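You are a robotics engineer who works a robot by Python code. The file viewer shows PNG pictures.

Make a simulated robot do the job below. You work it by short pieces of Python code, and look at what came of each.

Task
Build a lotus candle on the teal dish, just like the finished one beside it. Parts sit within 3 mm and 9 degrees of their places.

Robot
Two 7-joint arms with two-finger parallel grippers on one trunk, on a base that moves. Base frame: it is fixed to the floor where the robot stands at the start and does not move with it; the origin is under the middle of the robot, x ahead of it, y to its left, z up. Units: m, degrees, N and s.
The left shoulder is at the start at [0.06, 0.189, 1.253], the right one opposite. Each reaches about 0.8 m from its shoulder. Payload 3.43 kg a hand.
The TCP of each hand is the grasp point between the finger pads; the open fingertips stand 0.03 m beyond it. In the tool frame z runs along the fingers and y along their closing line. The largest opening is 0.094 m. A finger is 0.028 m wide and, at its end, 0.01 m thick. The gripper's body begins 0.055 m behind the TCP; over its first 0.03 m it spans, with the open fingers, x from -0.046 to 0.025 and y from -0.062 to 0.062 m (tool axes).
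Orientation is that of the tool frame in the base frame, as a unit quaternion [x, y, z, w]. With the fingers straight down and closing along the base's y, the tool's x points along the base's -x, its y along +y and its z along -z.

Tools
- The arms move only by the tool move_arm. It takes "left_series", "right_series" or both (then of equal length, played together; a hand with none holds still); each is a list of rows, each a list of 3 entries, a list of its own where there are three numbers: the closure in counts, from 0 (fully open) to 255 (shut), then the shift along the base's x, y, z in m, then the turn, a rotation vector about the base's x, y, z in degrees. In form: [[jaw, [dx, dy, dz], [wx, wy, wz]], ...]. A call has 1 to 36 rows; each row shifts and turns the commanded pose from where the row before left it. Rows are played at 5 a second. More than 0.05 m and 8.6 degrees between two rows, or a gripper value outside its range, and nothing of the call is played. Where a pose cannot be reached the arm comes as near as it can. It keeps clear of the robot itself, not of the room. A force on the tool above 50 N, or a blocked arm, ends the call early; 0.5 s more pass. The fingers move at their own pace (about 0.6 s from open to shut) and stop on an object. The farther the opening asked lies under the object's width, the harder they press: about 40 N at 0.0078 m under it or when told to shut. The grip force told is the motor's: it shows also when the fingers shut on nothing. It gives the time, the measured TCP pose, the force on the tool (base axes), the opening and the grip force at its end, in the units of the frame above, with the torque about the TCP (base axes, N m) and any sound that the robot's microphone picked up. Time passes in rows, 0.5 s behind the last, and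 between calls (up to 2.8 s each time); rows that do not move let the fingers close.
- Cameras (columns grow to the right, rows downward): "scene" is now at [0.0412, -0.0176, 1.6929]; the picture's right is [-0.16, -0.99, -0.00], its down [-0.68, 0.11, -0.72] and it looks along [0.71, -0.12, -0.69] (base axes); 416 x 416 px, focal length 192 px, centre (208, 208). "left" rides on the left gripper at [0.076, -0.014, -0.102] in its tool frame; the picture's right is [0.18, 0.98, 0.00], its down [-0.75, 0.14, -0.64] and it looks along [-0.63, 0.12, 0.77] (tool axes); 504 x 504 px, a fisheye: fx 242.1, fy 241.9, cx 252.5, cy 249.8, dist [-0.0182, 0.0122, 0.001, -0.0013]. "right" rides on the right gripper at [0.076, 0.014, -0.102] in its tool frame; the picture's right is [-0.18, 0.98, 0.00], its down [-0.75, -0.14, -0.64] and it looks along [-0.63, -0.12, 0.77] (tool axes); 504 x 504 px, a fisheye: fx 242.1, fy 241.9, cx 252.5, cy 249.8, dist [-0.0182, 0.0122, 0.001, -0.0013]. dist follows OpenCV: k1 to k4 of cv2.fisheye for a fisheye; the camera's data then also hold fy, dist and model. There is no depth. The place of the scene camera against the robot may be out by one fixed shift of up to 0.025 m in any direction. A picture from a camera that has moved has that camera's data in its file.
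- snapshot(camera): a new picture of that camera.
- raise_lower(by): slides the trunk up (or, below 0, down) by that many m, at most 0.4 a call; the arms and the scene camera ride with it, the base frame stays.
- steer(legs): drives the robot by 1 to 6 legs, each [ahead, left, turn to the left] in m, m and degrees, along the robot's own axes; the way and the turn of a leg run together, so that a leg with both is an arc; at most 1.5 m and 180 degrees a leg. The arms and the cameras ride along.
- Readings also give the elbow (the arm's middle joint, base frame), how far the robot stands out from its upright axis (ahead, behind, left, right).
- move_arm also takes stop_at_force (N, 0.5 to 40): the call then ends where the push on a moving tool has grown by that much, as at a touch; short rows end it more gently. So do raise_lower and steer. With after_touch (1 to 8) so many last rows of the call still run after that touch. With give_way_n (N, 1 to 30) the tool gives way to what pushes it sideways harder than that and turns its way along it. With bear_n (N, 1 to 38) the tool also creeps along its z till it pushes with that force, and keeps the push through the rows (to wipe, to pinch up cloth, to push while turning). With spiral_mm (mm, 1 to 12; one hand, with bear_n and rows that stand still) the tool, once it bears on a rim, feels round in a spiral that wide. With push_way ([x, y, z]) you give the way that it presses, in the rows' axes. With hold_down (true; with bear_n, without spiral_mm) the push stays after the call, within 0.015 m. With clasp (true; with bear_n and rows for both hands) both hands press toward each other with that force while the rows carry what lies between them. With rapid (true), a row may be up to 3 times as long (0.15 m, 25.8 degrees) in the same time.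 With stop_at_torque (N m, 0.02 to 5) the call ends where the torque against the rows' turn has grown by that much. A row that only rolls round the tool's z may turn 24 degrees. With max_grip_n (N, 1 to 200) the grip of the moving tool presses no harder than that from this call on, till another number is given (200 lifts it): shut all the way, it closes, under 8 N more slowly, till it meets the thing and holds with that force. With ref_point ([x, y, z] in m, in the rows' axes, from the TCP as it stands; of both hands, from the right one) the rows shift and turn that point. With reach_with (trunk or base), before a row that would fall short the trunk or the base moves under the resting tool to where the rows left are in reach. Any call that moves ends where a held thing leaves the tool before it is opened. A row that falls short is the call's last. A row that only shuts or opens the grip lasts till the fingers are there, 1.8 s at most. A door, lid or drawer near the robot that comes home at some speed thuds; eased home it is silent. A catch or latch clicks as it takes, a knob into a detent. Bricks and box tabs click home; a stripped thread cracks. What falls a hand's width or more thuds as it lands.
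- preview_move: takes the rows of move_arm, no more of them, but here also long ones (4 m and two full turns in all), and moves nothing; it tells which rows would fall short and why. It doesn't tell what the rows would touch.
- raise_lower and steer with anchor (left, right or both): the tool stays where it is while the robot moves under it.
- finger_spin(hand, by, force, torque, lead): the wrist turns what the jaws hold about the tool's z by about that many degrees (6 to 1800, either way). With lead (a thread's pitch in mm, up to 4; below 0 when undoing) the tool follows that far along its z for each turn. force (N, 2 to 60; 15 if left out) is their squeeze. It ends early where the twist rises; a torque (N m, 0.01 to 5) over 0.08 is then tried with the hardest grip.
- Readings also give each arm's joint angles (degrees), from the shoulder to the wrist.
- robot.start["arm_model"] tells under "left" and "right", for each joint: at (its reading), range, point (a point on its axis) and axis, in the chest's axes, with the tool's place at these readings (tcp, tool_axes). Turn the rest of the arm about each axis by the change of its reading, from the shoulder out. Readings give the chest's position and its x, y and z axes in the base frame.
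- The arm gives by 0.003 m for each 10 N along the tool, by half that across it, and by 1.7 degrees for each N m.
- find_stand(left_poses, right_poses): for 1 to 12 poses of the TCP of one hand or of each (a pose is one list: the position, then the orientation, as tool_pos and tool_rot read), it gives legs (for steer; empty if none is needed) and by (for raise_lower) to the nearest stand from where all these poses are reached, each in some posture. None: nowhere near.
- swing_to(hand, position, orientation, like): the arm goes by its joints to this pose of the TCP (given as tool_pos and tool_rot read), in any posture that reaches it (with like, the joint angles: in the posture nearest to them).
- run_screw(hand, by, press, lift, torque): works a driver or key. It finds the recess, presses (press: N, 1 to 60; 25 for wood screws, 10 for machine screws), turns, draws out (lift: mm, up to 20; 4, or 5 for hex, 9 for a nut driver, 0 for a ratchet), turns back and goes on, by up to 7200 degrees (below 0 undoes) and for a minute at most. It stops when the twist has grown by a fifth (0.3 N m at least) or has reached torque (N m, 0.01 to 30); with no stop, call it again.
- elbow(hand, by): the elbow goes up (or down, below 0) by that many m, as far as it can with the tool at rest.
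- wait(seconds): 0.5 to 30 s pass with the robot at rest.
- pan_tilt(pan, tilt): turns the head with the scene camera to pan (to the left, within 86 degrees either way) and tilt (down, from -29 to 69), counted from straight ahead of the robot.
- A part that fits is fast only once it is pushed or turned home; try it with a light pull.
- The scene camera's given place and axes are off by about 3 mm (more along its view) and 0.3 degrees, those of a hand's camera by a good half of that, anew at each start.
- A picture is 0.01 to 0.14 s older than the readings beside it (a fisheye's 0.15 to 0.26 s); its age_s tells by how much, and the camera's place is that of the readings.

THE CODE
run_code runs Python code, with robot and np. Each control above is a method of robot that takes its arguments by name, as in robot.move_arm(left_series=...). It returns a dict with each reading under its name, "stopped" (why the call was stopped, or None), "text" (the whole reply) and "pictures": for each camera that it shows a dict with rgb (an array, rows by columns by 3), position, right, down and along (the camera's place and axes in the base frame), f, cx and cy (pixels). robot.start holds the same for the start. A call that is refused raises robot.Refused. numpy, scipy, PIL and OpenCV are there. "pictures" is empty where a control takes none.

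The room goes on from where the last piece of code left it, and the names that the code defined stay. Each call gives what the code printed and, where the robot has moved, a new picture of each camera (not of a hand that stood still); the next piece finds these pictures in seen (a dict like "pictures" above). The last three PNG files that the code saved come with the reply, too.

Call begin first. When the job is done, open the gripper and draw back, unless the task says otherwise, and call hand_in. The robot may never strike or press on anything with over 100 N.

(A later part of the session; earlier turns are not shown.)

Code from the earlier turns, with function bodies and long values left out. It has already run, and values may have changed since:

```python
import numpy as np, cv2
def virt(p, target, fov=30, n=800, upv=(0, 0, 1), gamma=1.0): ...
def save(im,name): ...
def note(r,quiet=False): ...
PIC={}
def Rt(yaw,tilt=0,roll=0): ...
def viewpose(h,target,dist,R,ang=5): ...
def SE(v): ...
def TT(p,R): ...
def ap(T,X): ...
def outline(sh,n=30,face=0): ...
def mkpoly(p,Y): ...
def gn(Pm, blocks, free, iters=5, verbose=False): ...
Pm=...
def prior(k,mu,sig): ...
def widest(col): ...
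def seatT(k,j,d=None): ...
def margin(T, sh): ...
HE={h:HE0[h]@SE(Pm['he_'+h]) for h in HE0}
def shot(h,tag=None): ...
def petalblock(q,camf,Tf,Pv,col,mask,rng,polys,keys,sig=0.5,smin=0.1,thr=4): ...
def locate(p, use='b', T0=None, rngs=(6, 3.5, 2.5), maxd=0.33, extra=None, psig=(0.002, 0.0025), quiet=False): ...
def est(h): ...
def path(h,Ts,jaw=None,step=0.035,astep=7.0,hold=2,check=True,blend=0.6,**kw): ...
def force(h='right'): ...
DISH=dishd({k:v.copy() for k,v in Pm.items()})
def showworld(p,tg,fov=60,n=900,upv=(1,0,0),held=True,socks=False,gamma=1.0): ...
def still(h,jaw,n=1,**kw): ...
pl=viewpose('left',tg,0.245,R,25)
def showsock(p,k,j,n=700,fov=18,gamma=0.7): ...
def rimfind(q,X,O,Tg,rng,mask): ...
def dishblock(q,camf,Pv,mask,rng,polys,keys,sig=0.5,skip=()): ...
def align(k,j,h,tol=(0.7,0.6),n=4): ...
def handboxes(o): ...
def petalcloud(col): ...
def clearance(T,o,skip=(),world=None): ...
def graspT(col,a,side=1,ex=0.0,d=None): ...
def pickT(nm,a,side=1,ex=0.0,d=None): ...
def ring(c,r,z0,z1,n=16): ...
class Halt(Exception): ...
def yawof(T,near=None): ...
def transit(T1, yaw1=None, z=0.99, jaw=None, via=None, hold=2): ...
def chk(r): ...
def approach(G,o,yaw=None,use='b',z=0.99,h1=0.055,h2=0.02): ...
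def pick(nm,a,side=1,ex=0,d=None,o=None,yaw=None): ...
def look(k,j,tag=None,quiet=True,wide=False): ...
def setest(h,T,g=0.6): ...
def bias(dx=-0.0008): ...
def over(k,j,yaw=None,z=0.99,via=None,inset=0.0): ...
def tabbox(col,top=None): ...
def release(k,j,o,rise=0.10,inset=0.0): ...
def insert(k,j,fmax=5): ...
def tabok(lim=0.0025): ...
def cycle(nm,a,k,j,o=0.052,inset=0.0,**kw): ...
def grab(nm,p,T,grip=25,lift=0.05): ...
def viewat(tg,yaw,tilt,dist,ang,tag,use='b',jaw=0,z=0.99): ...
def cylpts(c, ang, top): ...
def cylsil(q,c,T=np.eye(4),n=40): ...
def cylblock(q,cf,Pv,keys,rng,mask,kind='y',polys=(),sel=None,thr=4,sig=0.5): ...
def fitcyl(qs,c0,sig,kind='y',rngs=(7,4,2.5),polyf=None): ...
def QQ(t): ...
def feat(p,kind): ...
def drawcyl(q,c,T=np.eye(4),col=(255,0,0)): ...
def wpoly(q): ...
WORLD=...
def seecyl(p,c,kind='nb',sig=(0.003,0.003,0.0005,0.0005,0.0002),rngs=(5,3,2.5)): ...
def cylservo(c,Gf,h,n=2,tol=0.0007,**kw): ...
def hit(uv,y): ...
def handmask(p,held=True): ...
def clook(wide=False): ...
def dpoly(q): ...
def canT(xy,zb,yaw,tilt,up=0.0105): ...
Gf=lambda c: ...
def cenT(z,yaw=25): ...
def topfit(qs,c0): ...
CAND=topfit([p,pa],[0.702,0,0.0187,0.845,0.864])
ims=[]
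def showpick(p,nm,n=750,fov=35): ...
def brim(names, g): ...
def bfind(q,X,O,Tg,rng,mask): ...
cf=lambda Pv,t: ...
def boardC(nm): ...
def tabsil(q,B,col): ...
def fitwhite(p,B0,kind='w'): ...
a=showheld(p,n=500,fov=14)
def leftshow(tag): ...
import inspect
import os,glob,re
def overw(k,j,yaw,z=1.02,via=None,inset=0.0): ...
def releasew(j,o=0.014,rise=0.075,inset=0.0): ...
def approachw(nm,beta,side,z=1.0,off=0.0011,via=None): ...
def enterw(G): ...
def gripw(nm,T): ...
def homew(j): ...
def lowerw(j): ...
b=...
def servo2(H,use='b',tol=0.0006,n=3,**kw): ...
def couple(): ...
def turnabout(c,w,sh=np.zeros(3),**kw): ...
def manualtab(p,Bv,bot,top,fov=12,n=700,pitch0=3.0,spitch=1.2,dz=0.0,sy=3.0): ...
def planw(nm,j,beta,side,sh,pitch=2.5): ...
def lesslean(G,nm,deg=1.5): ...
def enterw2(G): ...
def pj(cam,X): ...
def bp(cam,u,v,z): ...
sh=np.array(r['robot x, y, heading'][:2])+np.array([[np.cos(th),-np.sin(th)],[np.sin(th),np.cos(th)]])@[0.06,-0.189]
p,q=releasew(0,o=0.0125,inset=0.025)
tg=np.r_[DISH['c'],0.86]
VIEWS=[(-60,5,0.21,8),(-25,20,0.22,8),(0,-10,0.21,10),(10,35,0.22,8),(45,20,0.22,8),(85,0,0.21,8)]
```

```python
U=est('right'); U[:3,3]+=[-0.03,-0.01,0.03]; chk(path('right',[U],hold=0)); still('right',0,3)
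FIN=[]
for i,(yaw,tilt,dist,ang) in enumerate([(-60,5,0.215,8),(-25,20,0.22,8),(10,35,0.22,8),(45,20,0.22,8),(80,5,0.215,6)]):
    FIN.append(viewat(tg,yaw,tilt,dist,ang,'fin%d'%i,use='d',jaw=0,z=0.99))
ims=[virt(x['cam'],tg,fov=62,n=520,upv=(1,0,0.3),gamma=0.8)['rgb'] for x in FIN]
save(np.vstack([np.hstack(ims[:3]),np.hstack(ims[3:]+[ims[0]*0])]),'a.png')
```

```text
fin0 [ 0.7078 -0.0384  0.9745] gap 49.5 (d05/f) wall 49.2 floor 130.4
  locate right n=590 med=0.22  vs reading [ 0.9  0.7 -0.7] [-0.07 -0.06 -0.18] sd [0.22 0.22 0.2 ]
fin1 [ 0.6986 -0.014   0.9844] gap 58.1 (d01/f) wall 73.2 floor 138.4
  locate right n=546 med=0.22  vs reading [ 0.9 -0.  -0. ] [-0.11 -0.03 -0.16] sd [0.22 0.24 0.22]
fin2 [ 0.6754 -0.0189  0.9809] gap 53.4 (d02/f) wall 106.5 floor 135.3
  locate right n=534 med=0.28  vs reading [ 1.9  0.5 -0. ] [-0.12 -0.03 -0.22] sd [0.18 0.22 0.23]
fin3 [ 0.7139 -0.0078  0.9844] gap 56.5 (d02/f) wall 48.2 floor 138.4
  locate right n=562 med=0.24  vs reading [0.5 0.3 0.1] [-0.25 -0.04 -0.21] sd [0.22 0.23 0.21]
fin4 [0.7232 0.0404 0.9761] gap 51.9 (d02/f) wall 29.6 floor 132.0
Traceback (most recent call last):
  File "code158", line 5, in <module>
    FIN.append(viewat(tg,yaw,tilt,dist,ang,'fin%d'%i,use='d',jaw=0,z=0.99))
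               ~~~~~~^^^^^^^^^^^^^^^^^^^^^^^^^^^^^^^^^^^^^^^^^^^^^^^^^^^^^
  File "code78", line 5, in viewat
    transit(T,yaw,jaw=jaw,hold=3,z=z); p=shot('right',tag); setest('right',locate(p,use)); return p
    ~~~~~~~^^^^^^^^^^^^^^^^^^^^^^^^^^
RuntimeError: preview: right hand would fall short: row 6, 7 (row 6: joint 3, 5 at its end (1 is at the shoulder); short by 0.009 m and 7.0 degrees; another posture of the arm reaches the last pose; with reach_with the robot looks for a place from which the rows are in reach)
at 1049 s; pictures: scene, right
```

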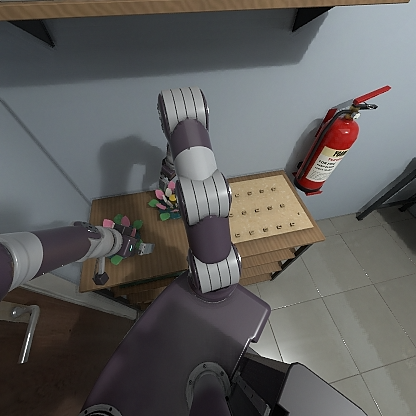

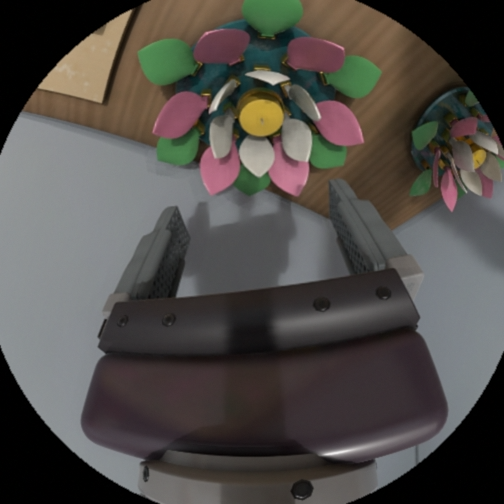

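```python
def fitall(views,names,ref,pre):
    out={}
    for nm in names:
        col,T0=ref[nm]; s,x,z,w,th=widest(col); C=TT([x*0.7,0,z*0.7],np.eye(3)); Ci=np.linalg.inv(C)
        Pv={'h':np.zeros(6)}; Tf=lambda Pv:T0@C@SE(Pv['h'])@Ci
        for rng in (4,3,2.5):
            B=[]
            for x_ in views:
                q=x_['cam']; q['F'+col]=feat(x_,col)
                polys=[mkpoly(q,ap(T,outline(Pm['sh'+c],12))) for k,(c,T) in WORLD.items() if k!=nm and k[0]==pre]
                m=x_['mask'].copy()
                b=petalblock(q,lambda Pv,q=q:q,Tf,Pv,col,m,rng,polys,['h'])
                if b: B.append(b)
            sd=gn(Pv,B+[prior('h',np.zeros(6),[0.004]*3+[0.1]*3)],['h'],3)
        r=np.concatenate([b[0](Pv) for b in B])*0.5
        out[nm]=(Pv['h'].copy(),sd['h'],Tf(Pv))
        print(nm,col,'n=%3d med=%.2f'%(len(r),np.median(np.abs(r))),'mm',(Pv['h'][:3]*1e3).round(1),'deg',np.degrees(Pv['h'][3:]).round(1),'sd',(sd['h'][:3]*1e3).round(1),np.degrees(sd['h'][3:]).round(1))
    return out
REF={'d%d%d'%(k,j):('wpg'[k],seatT(k,j,DISH)) for k in range(3) for j in range(6)}
RES=fitall(FIN+[PIC['d00_after']],sorted(REF),REF,'d')
ims=[virt(x['cam'],tg,fov=66,n=700,upv=(0,0,1),gamma=0.8)['rgb'] for x in FIN]
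save(np.vstack([np.hstack(ims[:2]),np.hstack(ims[2:])]),'a.png')
```

```text
d00 w n=171 med=0.27 mm [ 0.1 -0.3  0.6] deg [0.5 1.4 0.7] sd [0.1 0.1 0.1] [0.3 0.3 0.4]
d01 w n=159 med=0.26 mm [ 0.6 -0.2 -0. ] deg [0.2 1.9 1.4] sd [0.1 0.1 0.2] [0.4 0.2 0.3]
d02 w n=111 med=0.38 mm [ 0.3 -0.2 -1. ] deg [ 0.6  1.8 -1.4] sd [0.1 0.2 0.2] [0.6 0.2 0.3]
d03 w n=122 med=0.39 mm [0.6 0.1 0.2] deg [-0.7  3.1 -0.9] sd [0.1 0.1 0.2] [0.4 0.2 0.3]
d04 w n= 88 med=0.29 mm [ 0.3 -0.6  0.1] deg [-0.8  3.4 -1.6] sd [0.1 0.2 0.2] [0.6 0.3 0.3]
d05 w n=128 med=0.25 mm [0.6 0.  0.7] deg [-0.1  1.2 -1.5] sd [0.1 0.1 0.2] [0.4 0.3 0.5]
d10 p n=135 med=0.14 mm [ 0.9 -0.1 -0.2] deg [ 0.4  1.5 -0.2] sd [0.2 0.1 0.2] [0.4 0.6 0.6]
d11 p n=160 med=0.20 mm [0.8 0.1 0.3] deg [0.8 1.8 0.1] sd [0.1 0.1 0.2] [0.3 0.3 0.4]
d12 p n=179 med=0.21 mm [ 0.9 -0.3 -0. ] deg [-0.1  1.3  0.4] sd [0.1 0.1 0.1] [0.3 0.2 0.4]
d13 p n=178 med=0.26 mm [ 1.   0.2 -0.3] deg [ 0.   1.2 -0.3] sd [0.1 0.1 0.1] [0.3 0.2 0.3]
d14 p n=167 med=0.20 mm [ 0.8  0.2 -0.1] deg [-0.6  1.8 -2.4] sd [0.1 0.1 0.1] [0.3 0.3 0.4]
d15 p n=119 med=0.14 mm [ 0.3 -0.   0.4] deg [-1.2  2.8 -1.9] sd [0.2 0.1 0.2] [0.5 0.6 0.4]
d20 g n=104 med=0.20 mm [ 1.1 -0.1 -0.7] deg [ 1.7  3.8 -1.3] sd [0.2 0.2 0.3] [0.7 1.  1. ]
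d21 g n=127 med=0.19 mm [ 0.9 -0.3  0.1] deg [ 1.1  4.3 -0.7] sd [0.1 0.1 0.4] [0.8 0.8 0.7]
d22 g n=146 med=0.22 mm [ 0.6 -0.5 -0.3] deg [ 0.7  0.9 -0. ] sd [0.1 0.1 0.2] [0.5 0.6 0.6]
d23 g n=128 med=0.15 mm [ 0.7 -0.5 -0.6] deg [-1.9  0.8 -0.3] sd [0.1 0.1 0.2] [0.6 0.8 0.6]
d24 g n=117 med=0.19 mm [ 0.6 -0.5  0.2] deg [-2.5  3.  -0.5] sd [0.1 0.1 0.3] [0.5 0.8 0.8]
d25 g n= 62 med=0.12 mm [ 0.6  0.1 -0.4] deg [-0.4  3.5 -0.6] sd [0.3 0.2 0.5] [1.2 1.3 1.5]
at 1049 s; pictures: a.png
```

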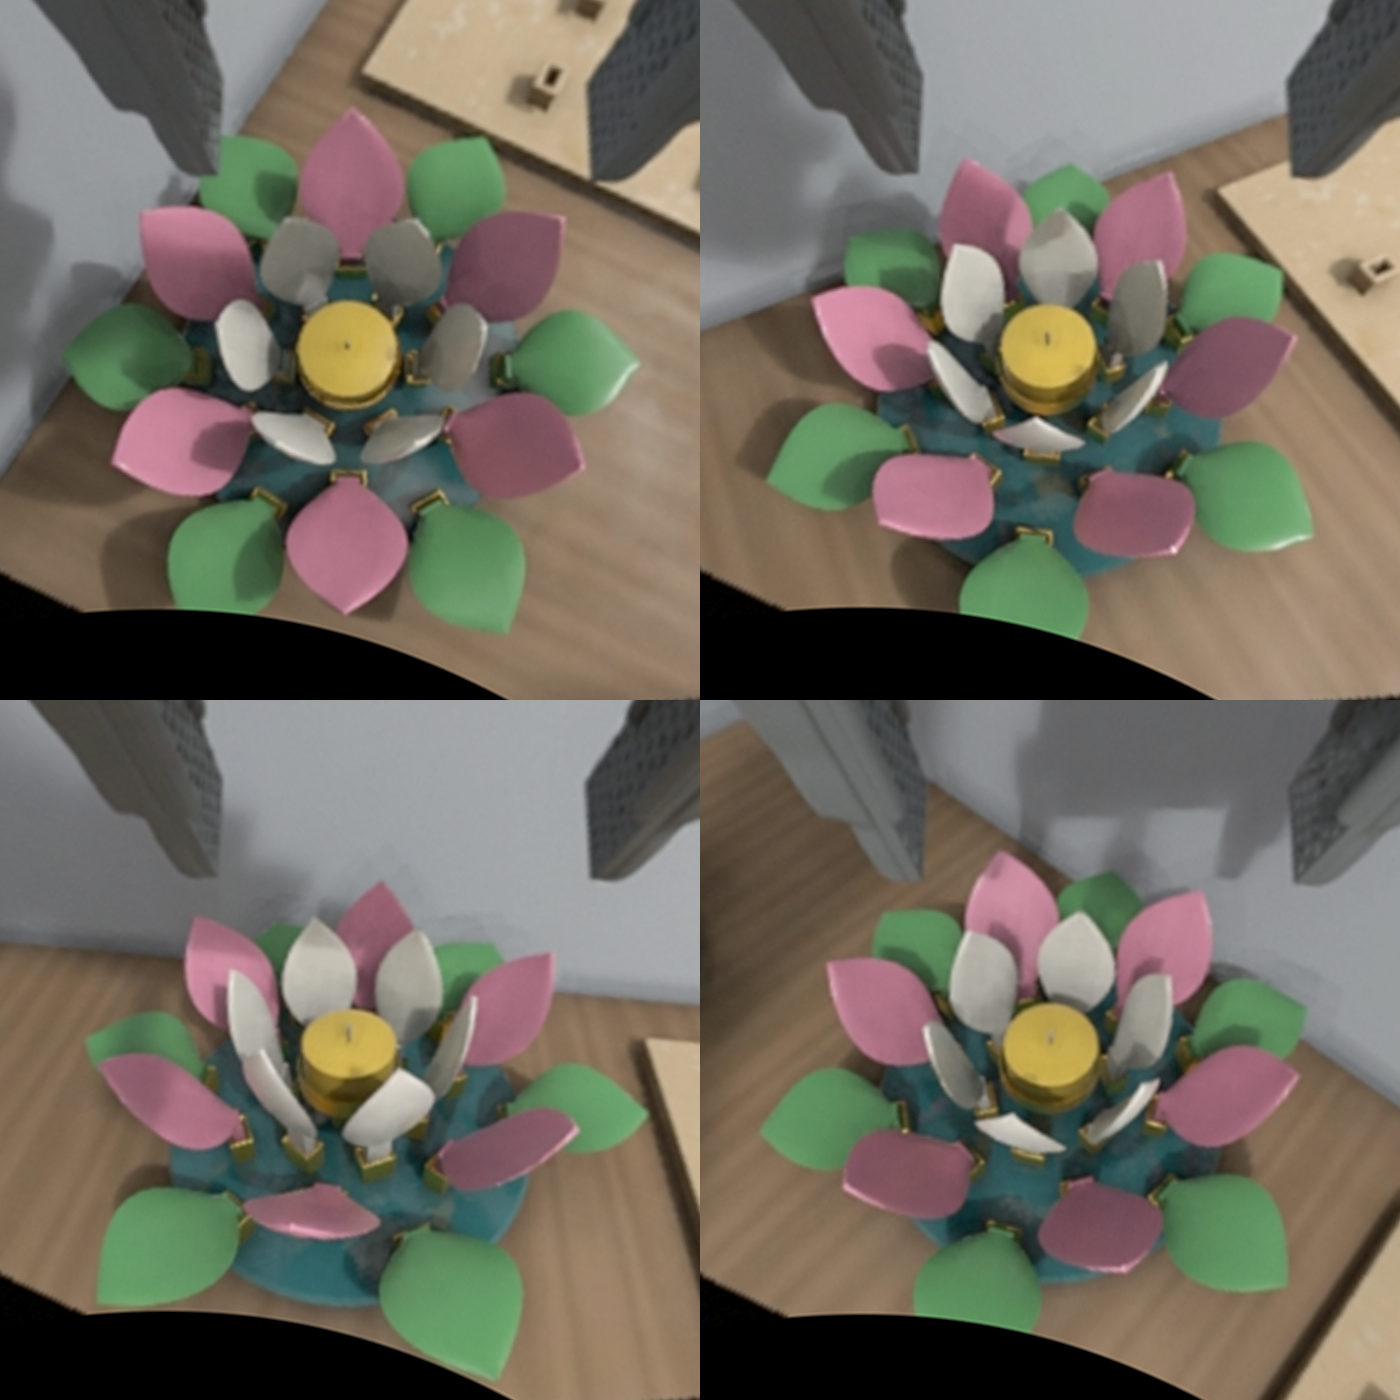

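```python
c=topfit(FIN,[DISH['c'][0],DISH['c'][1],0.0165,0.85,0.8637]) if False else None
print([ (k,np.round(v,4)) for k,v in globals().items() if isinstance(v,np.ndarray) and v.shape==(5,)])
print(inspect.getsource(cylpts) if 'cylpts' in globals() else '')
pl=shot('left','model_end'); Tl=locate(pl,'m',maxd=0.45)
mc=np.r_[Pm['mod'][:2],0.86]
a=virt(pl['cam'],mc,fov=52,n=750,upv=(0,0,1),gamma=0.8)
for nm,(c_,Tp) in WORLD.items():
    pass
b=virt(FIN[1]['cam'],tg,fov=66,n=750,upv=(0,0,1),gamma=0.8)
save(np.hstack([a['rgb'],b['rgb']]),'a.png')
```

```text
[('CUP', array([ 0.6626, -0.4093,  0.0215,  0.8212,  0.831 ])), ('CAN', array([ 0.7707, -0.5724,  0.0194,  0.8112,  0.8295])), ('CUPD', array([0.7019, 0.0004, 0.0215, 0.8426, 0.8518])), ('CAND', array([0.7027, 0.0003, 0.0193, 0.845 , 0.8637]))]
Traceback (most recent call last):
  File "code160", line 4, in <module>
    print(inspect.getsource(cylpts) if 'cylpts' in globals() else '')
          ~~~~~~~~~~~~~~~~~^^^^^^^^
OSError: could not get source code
at 1049 s; pictures: none, as the robot has not moved
```

```python
c=topfit(FIN,CAND); print('candle off centre',((c[:2]-DISH['c'])*1e3).round(1))
pl=shot('left','model_end'); Tl=locate(pl,'m',maxd=0.45)
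mc=np.r_[Pm['mod'][:2],0.86]
a=virt(pl['cam'],mc,fov=52,n=750,upv=(0,0,1),gamma=0.8)
b=virt(FIN[1]['cam'],tg,fov=66,n=750,upv=(0,0,1),gamma=0.8)
save(np.hstack([a['rgb'],b['rgb']]),'a.png')
```

```text
top circle [702.6   0.4  19.1 845.  863.7] [0.1 0.1 0.  1.  0.2]
candle off centre [0.8 0.4]
  locate left n=459 med=0.10  vs reading [-1.4  0.4  1. ] [-0.04 -0.01 -0.06] sd [0.5  0.44 0.65]
at 1049 s; pictures: a.png
```

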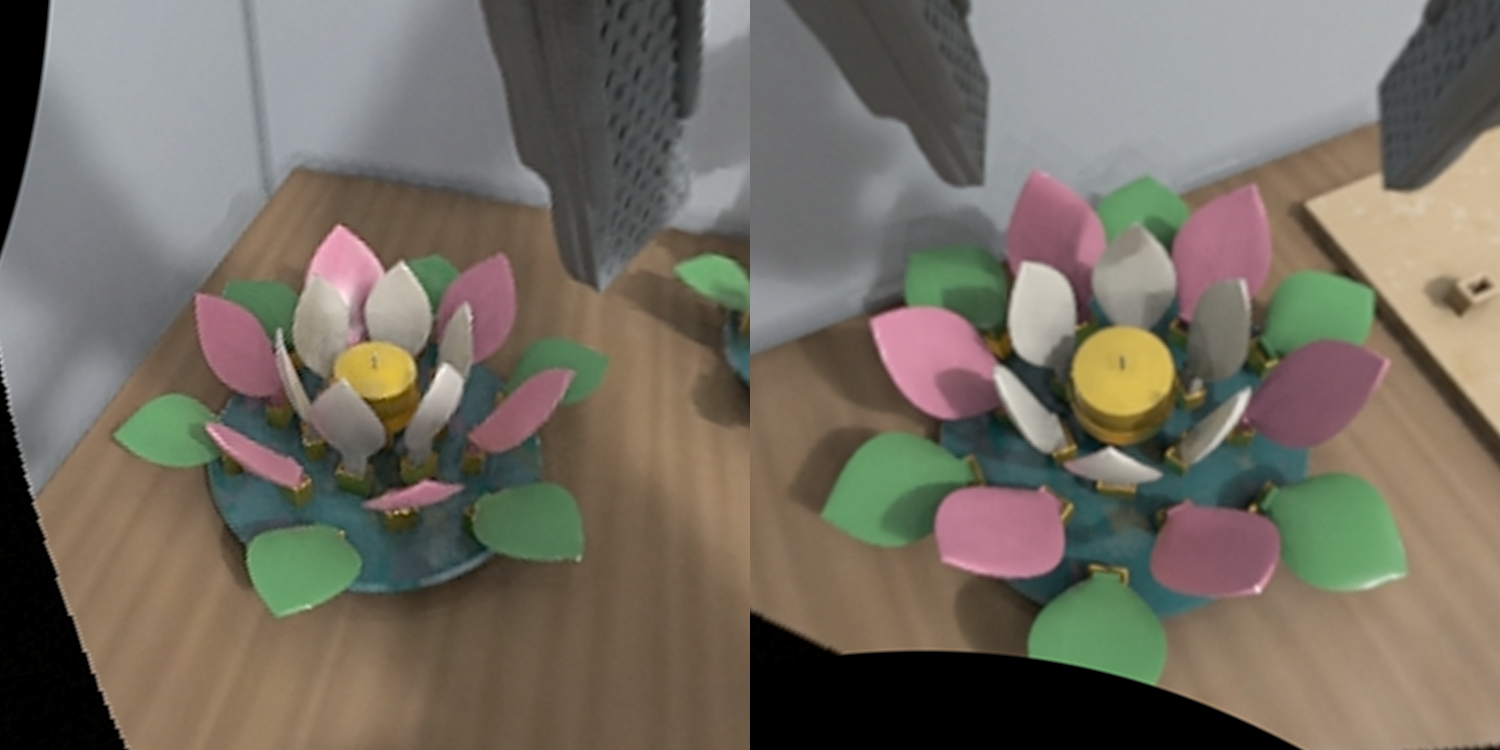

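```python
U=est('right'); U[:3,3]+=[-0.04,-0.01,0.04]; chk(path('right',[U],hold=0))
r=transit(TT([0.52,-0.24,1.08],Rt(30,20)),30,z=1.03,jaw=0,hold=3)
r=note(robot.wait(seconds=4)); print(r['right_tool_pos'],r['right_grip_width'],r['left_tool_pos'],r['left_grip_width'],r['right_mean force'],r['left_mean force'])
pr=shot('right','end'); locate(pr,'d',maxd=0.5)
save(np.hstack([virt(pr['cam'],tg,fov=40,n=700,upv=(0,0,1),gamma=0.85)['rgb'],showworld(pr,tg,fov=40,n=700,upv=(0,0,1),gamma=0.85)['rgb']]),'a.png')
```

```text
[0.5203, -0.2406, 1.0806] 0.0941 [0.4029, 0.1186, 1.0479] 0.0941 [-0.18, 0.07, -0.09] [0.1, -0.04, -0.07]
  locate right n=42 med=0.29  vs reading [ 0.7 -0.9  0. ] [-0.02 -0.02 -0.01] sd [1.06 0.89 1.56]
at 1057 s; pictures: scene, right, a.png
```

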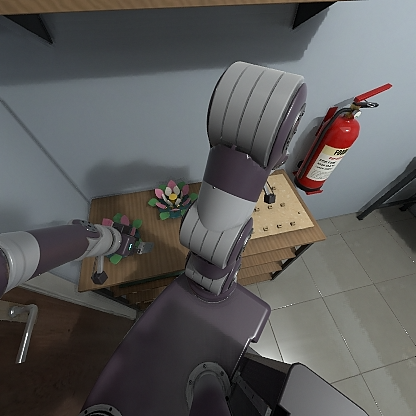

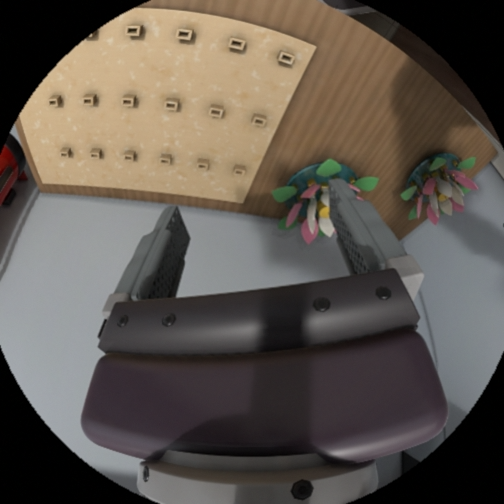

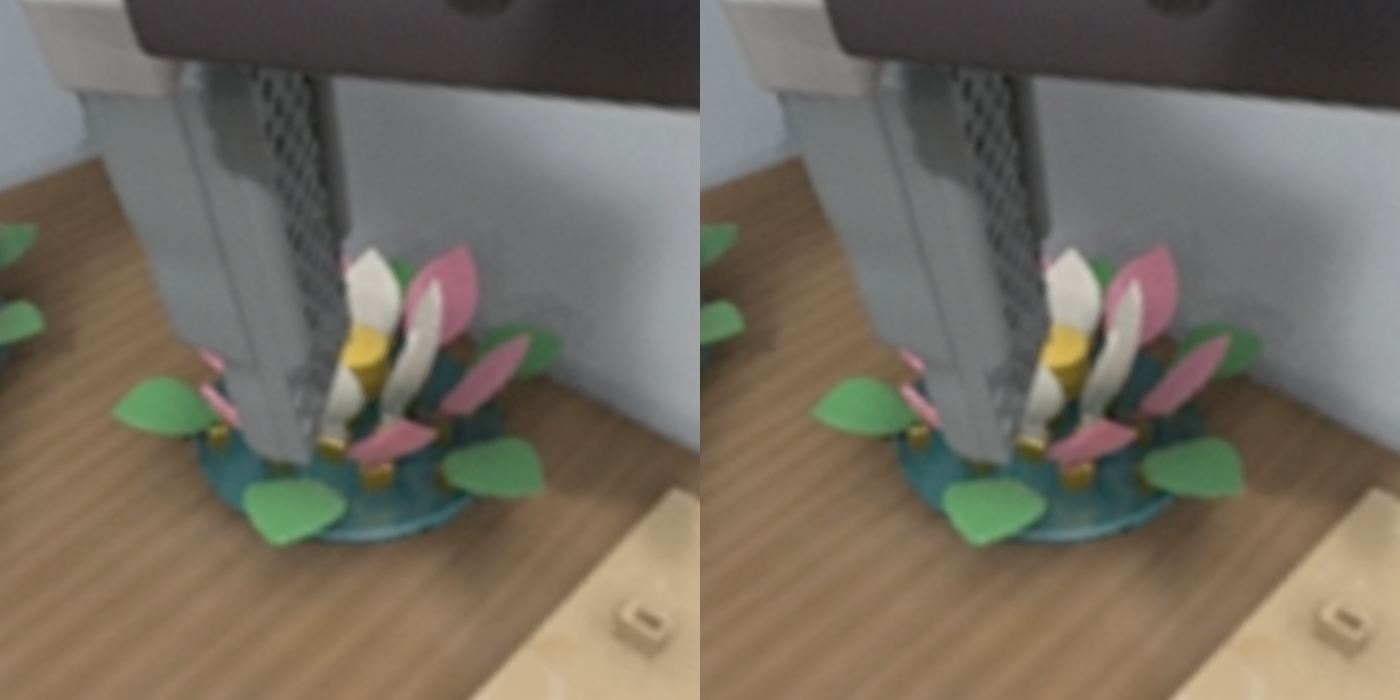

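Request:
hand_in()

```text
Handed in.
```

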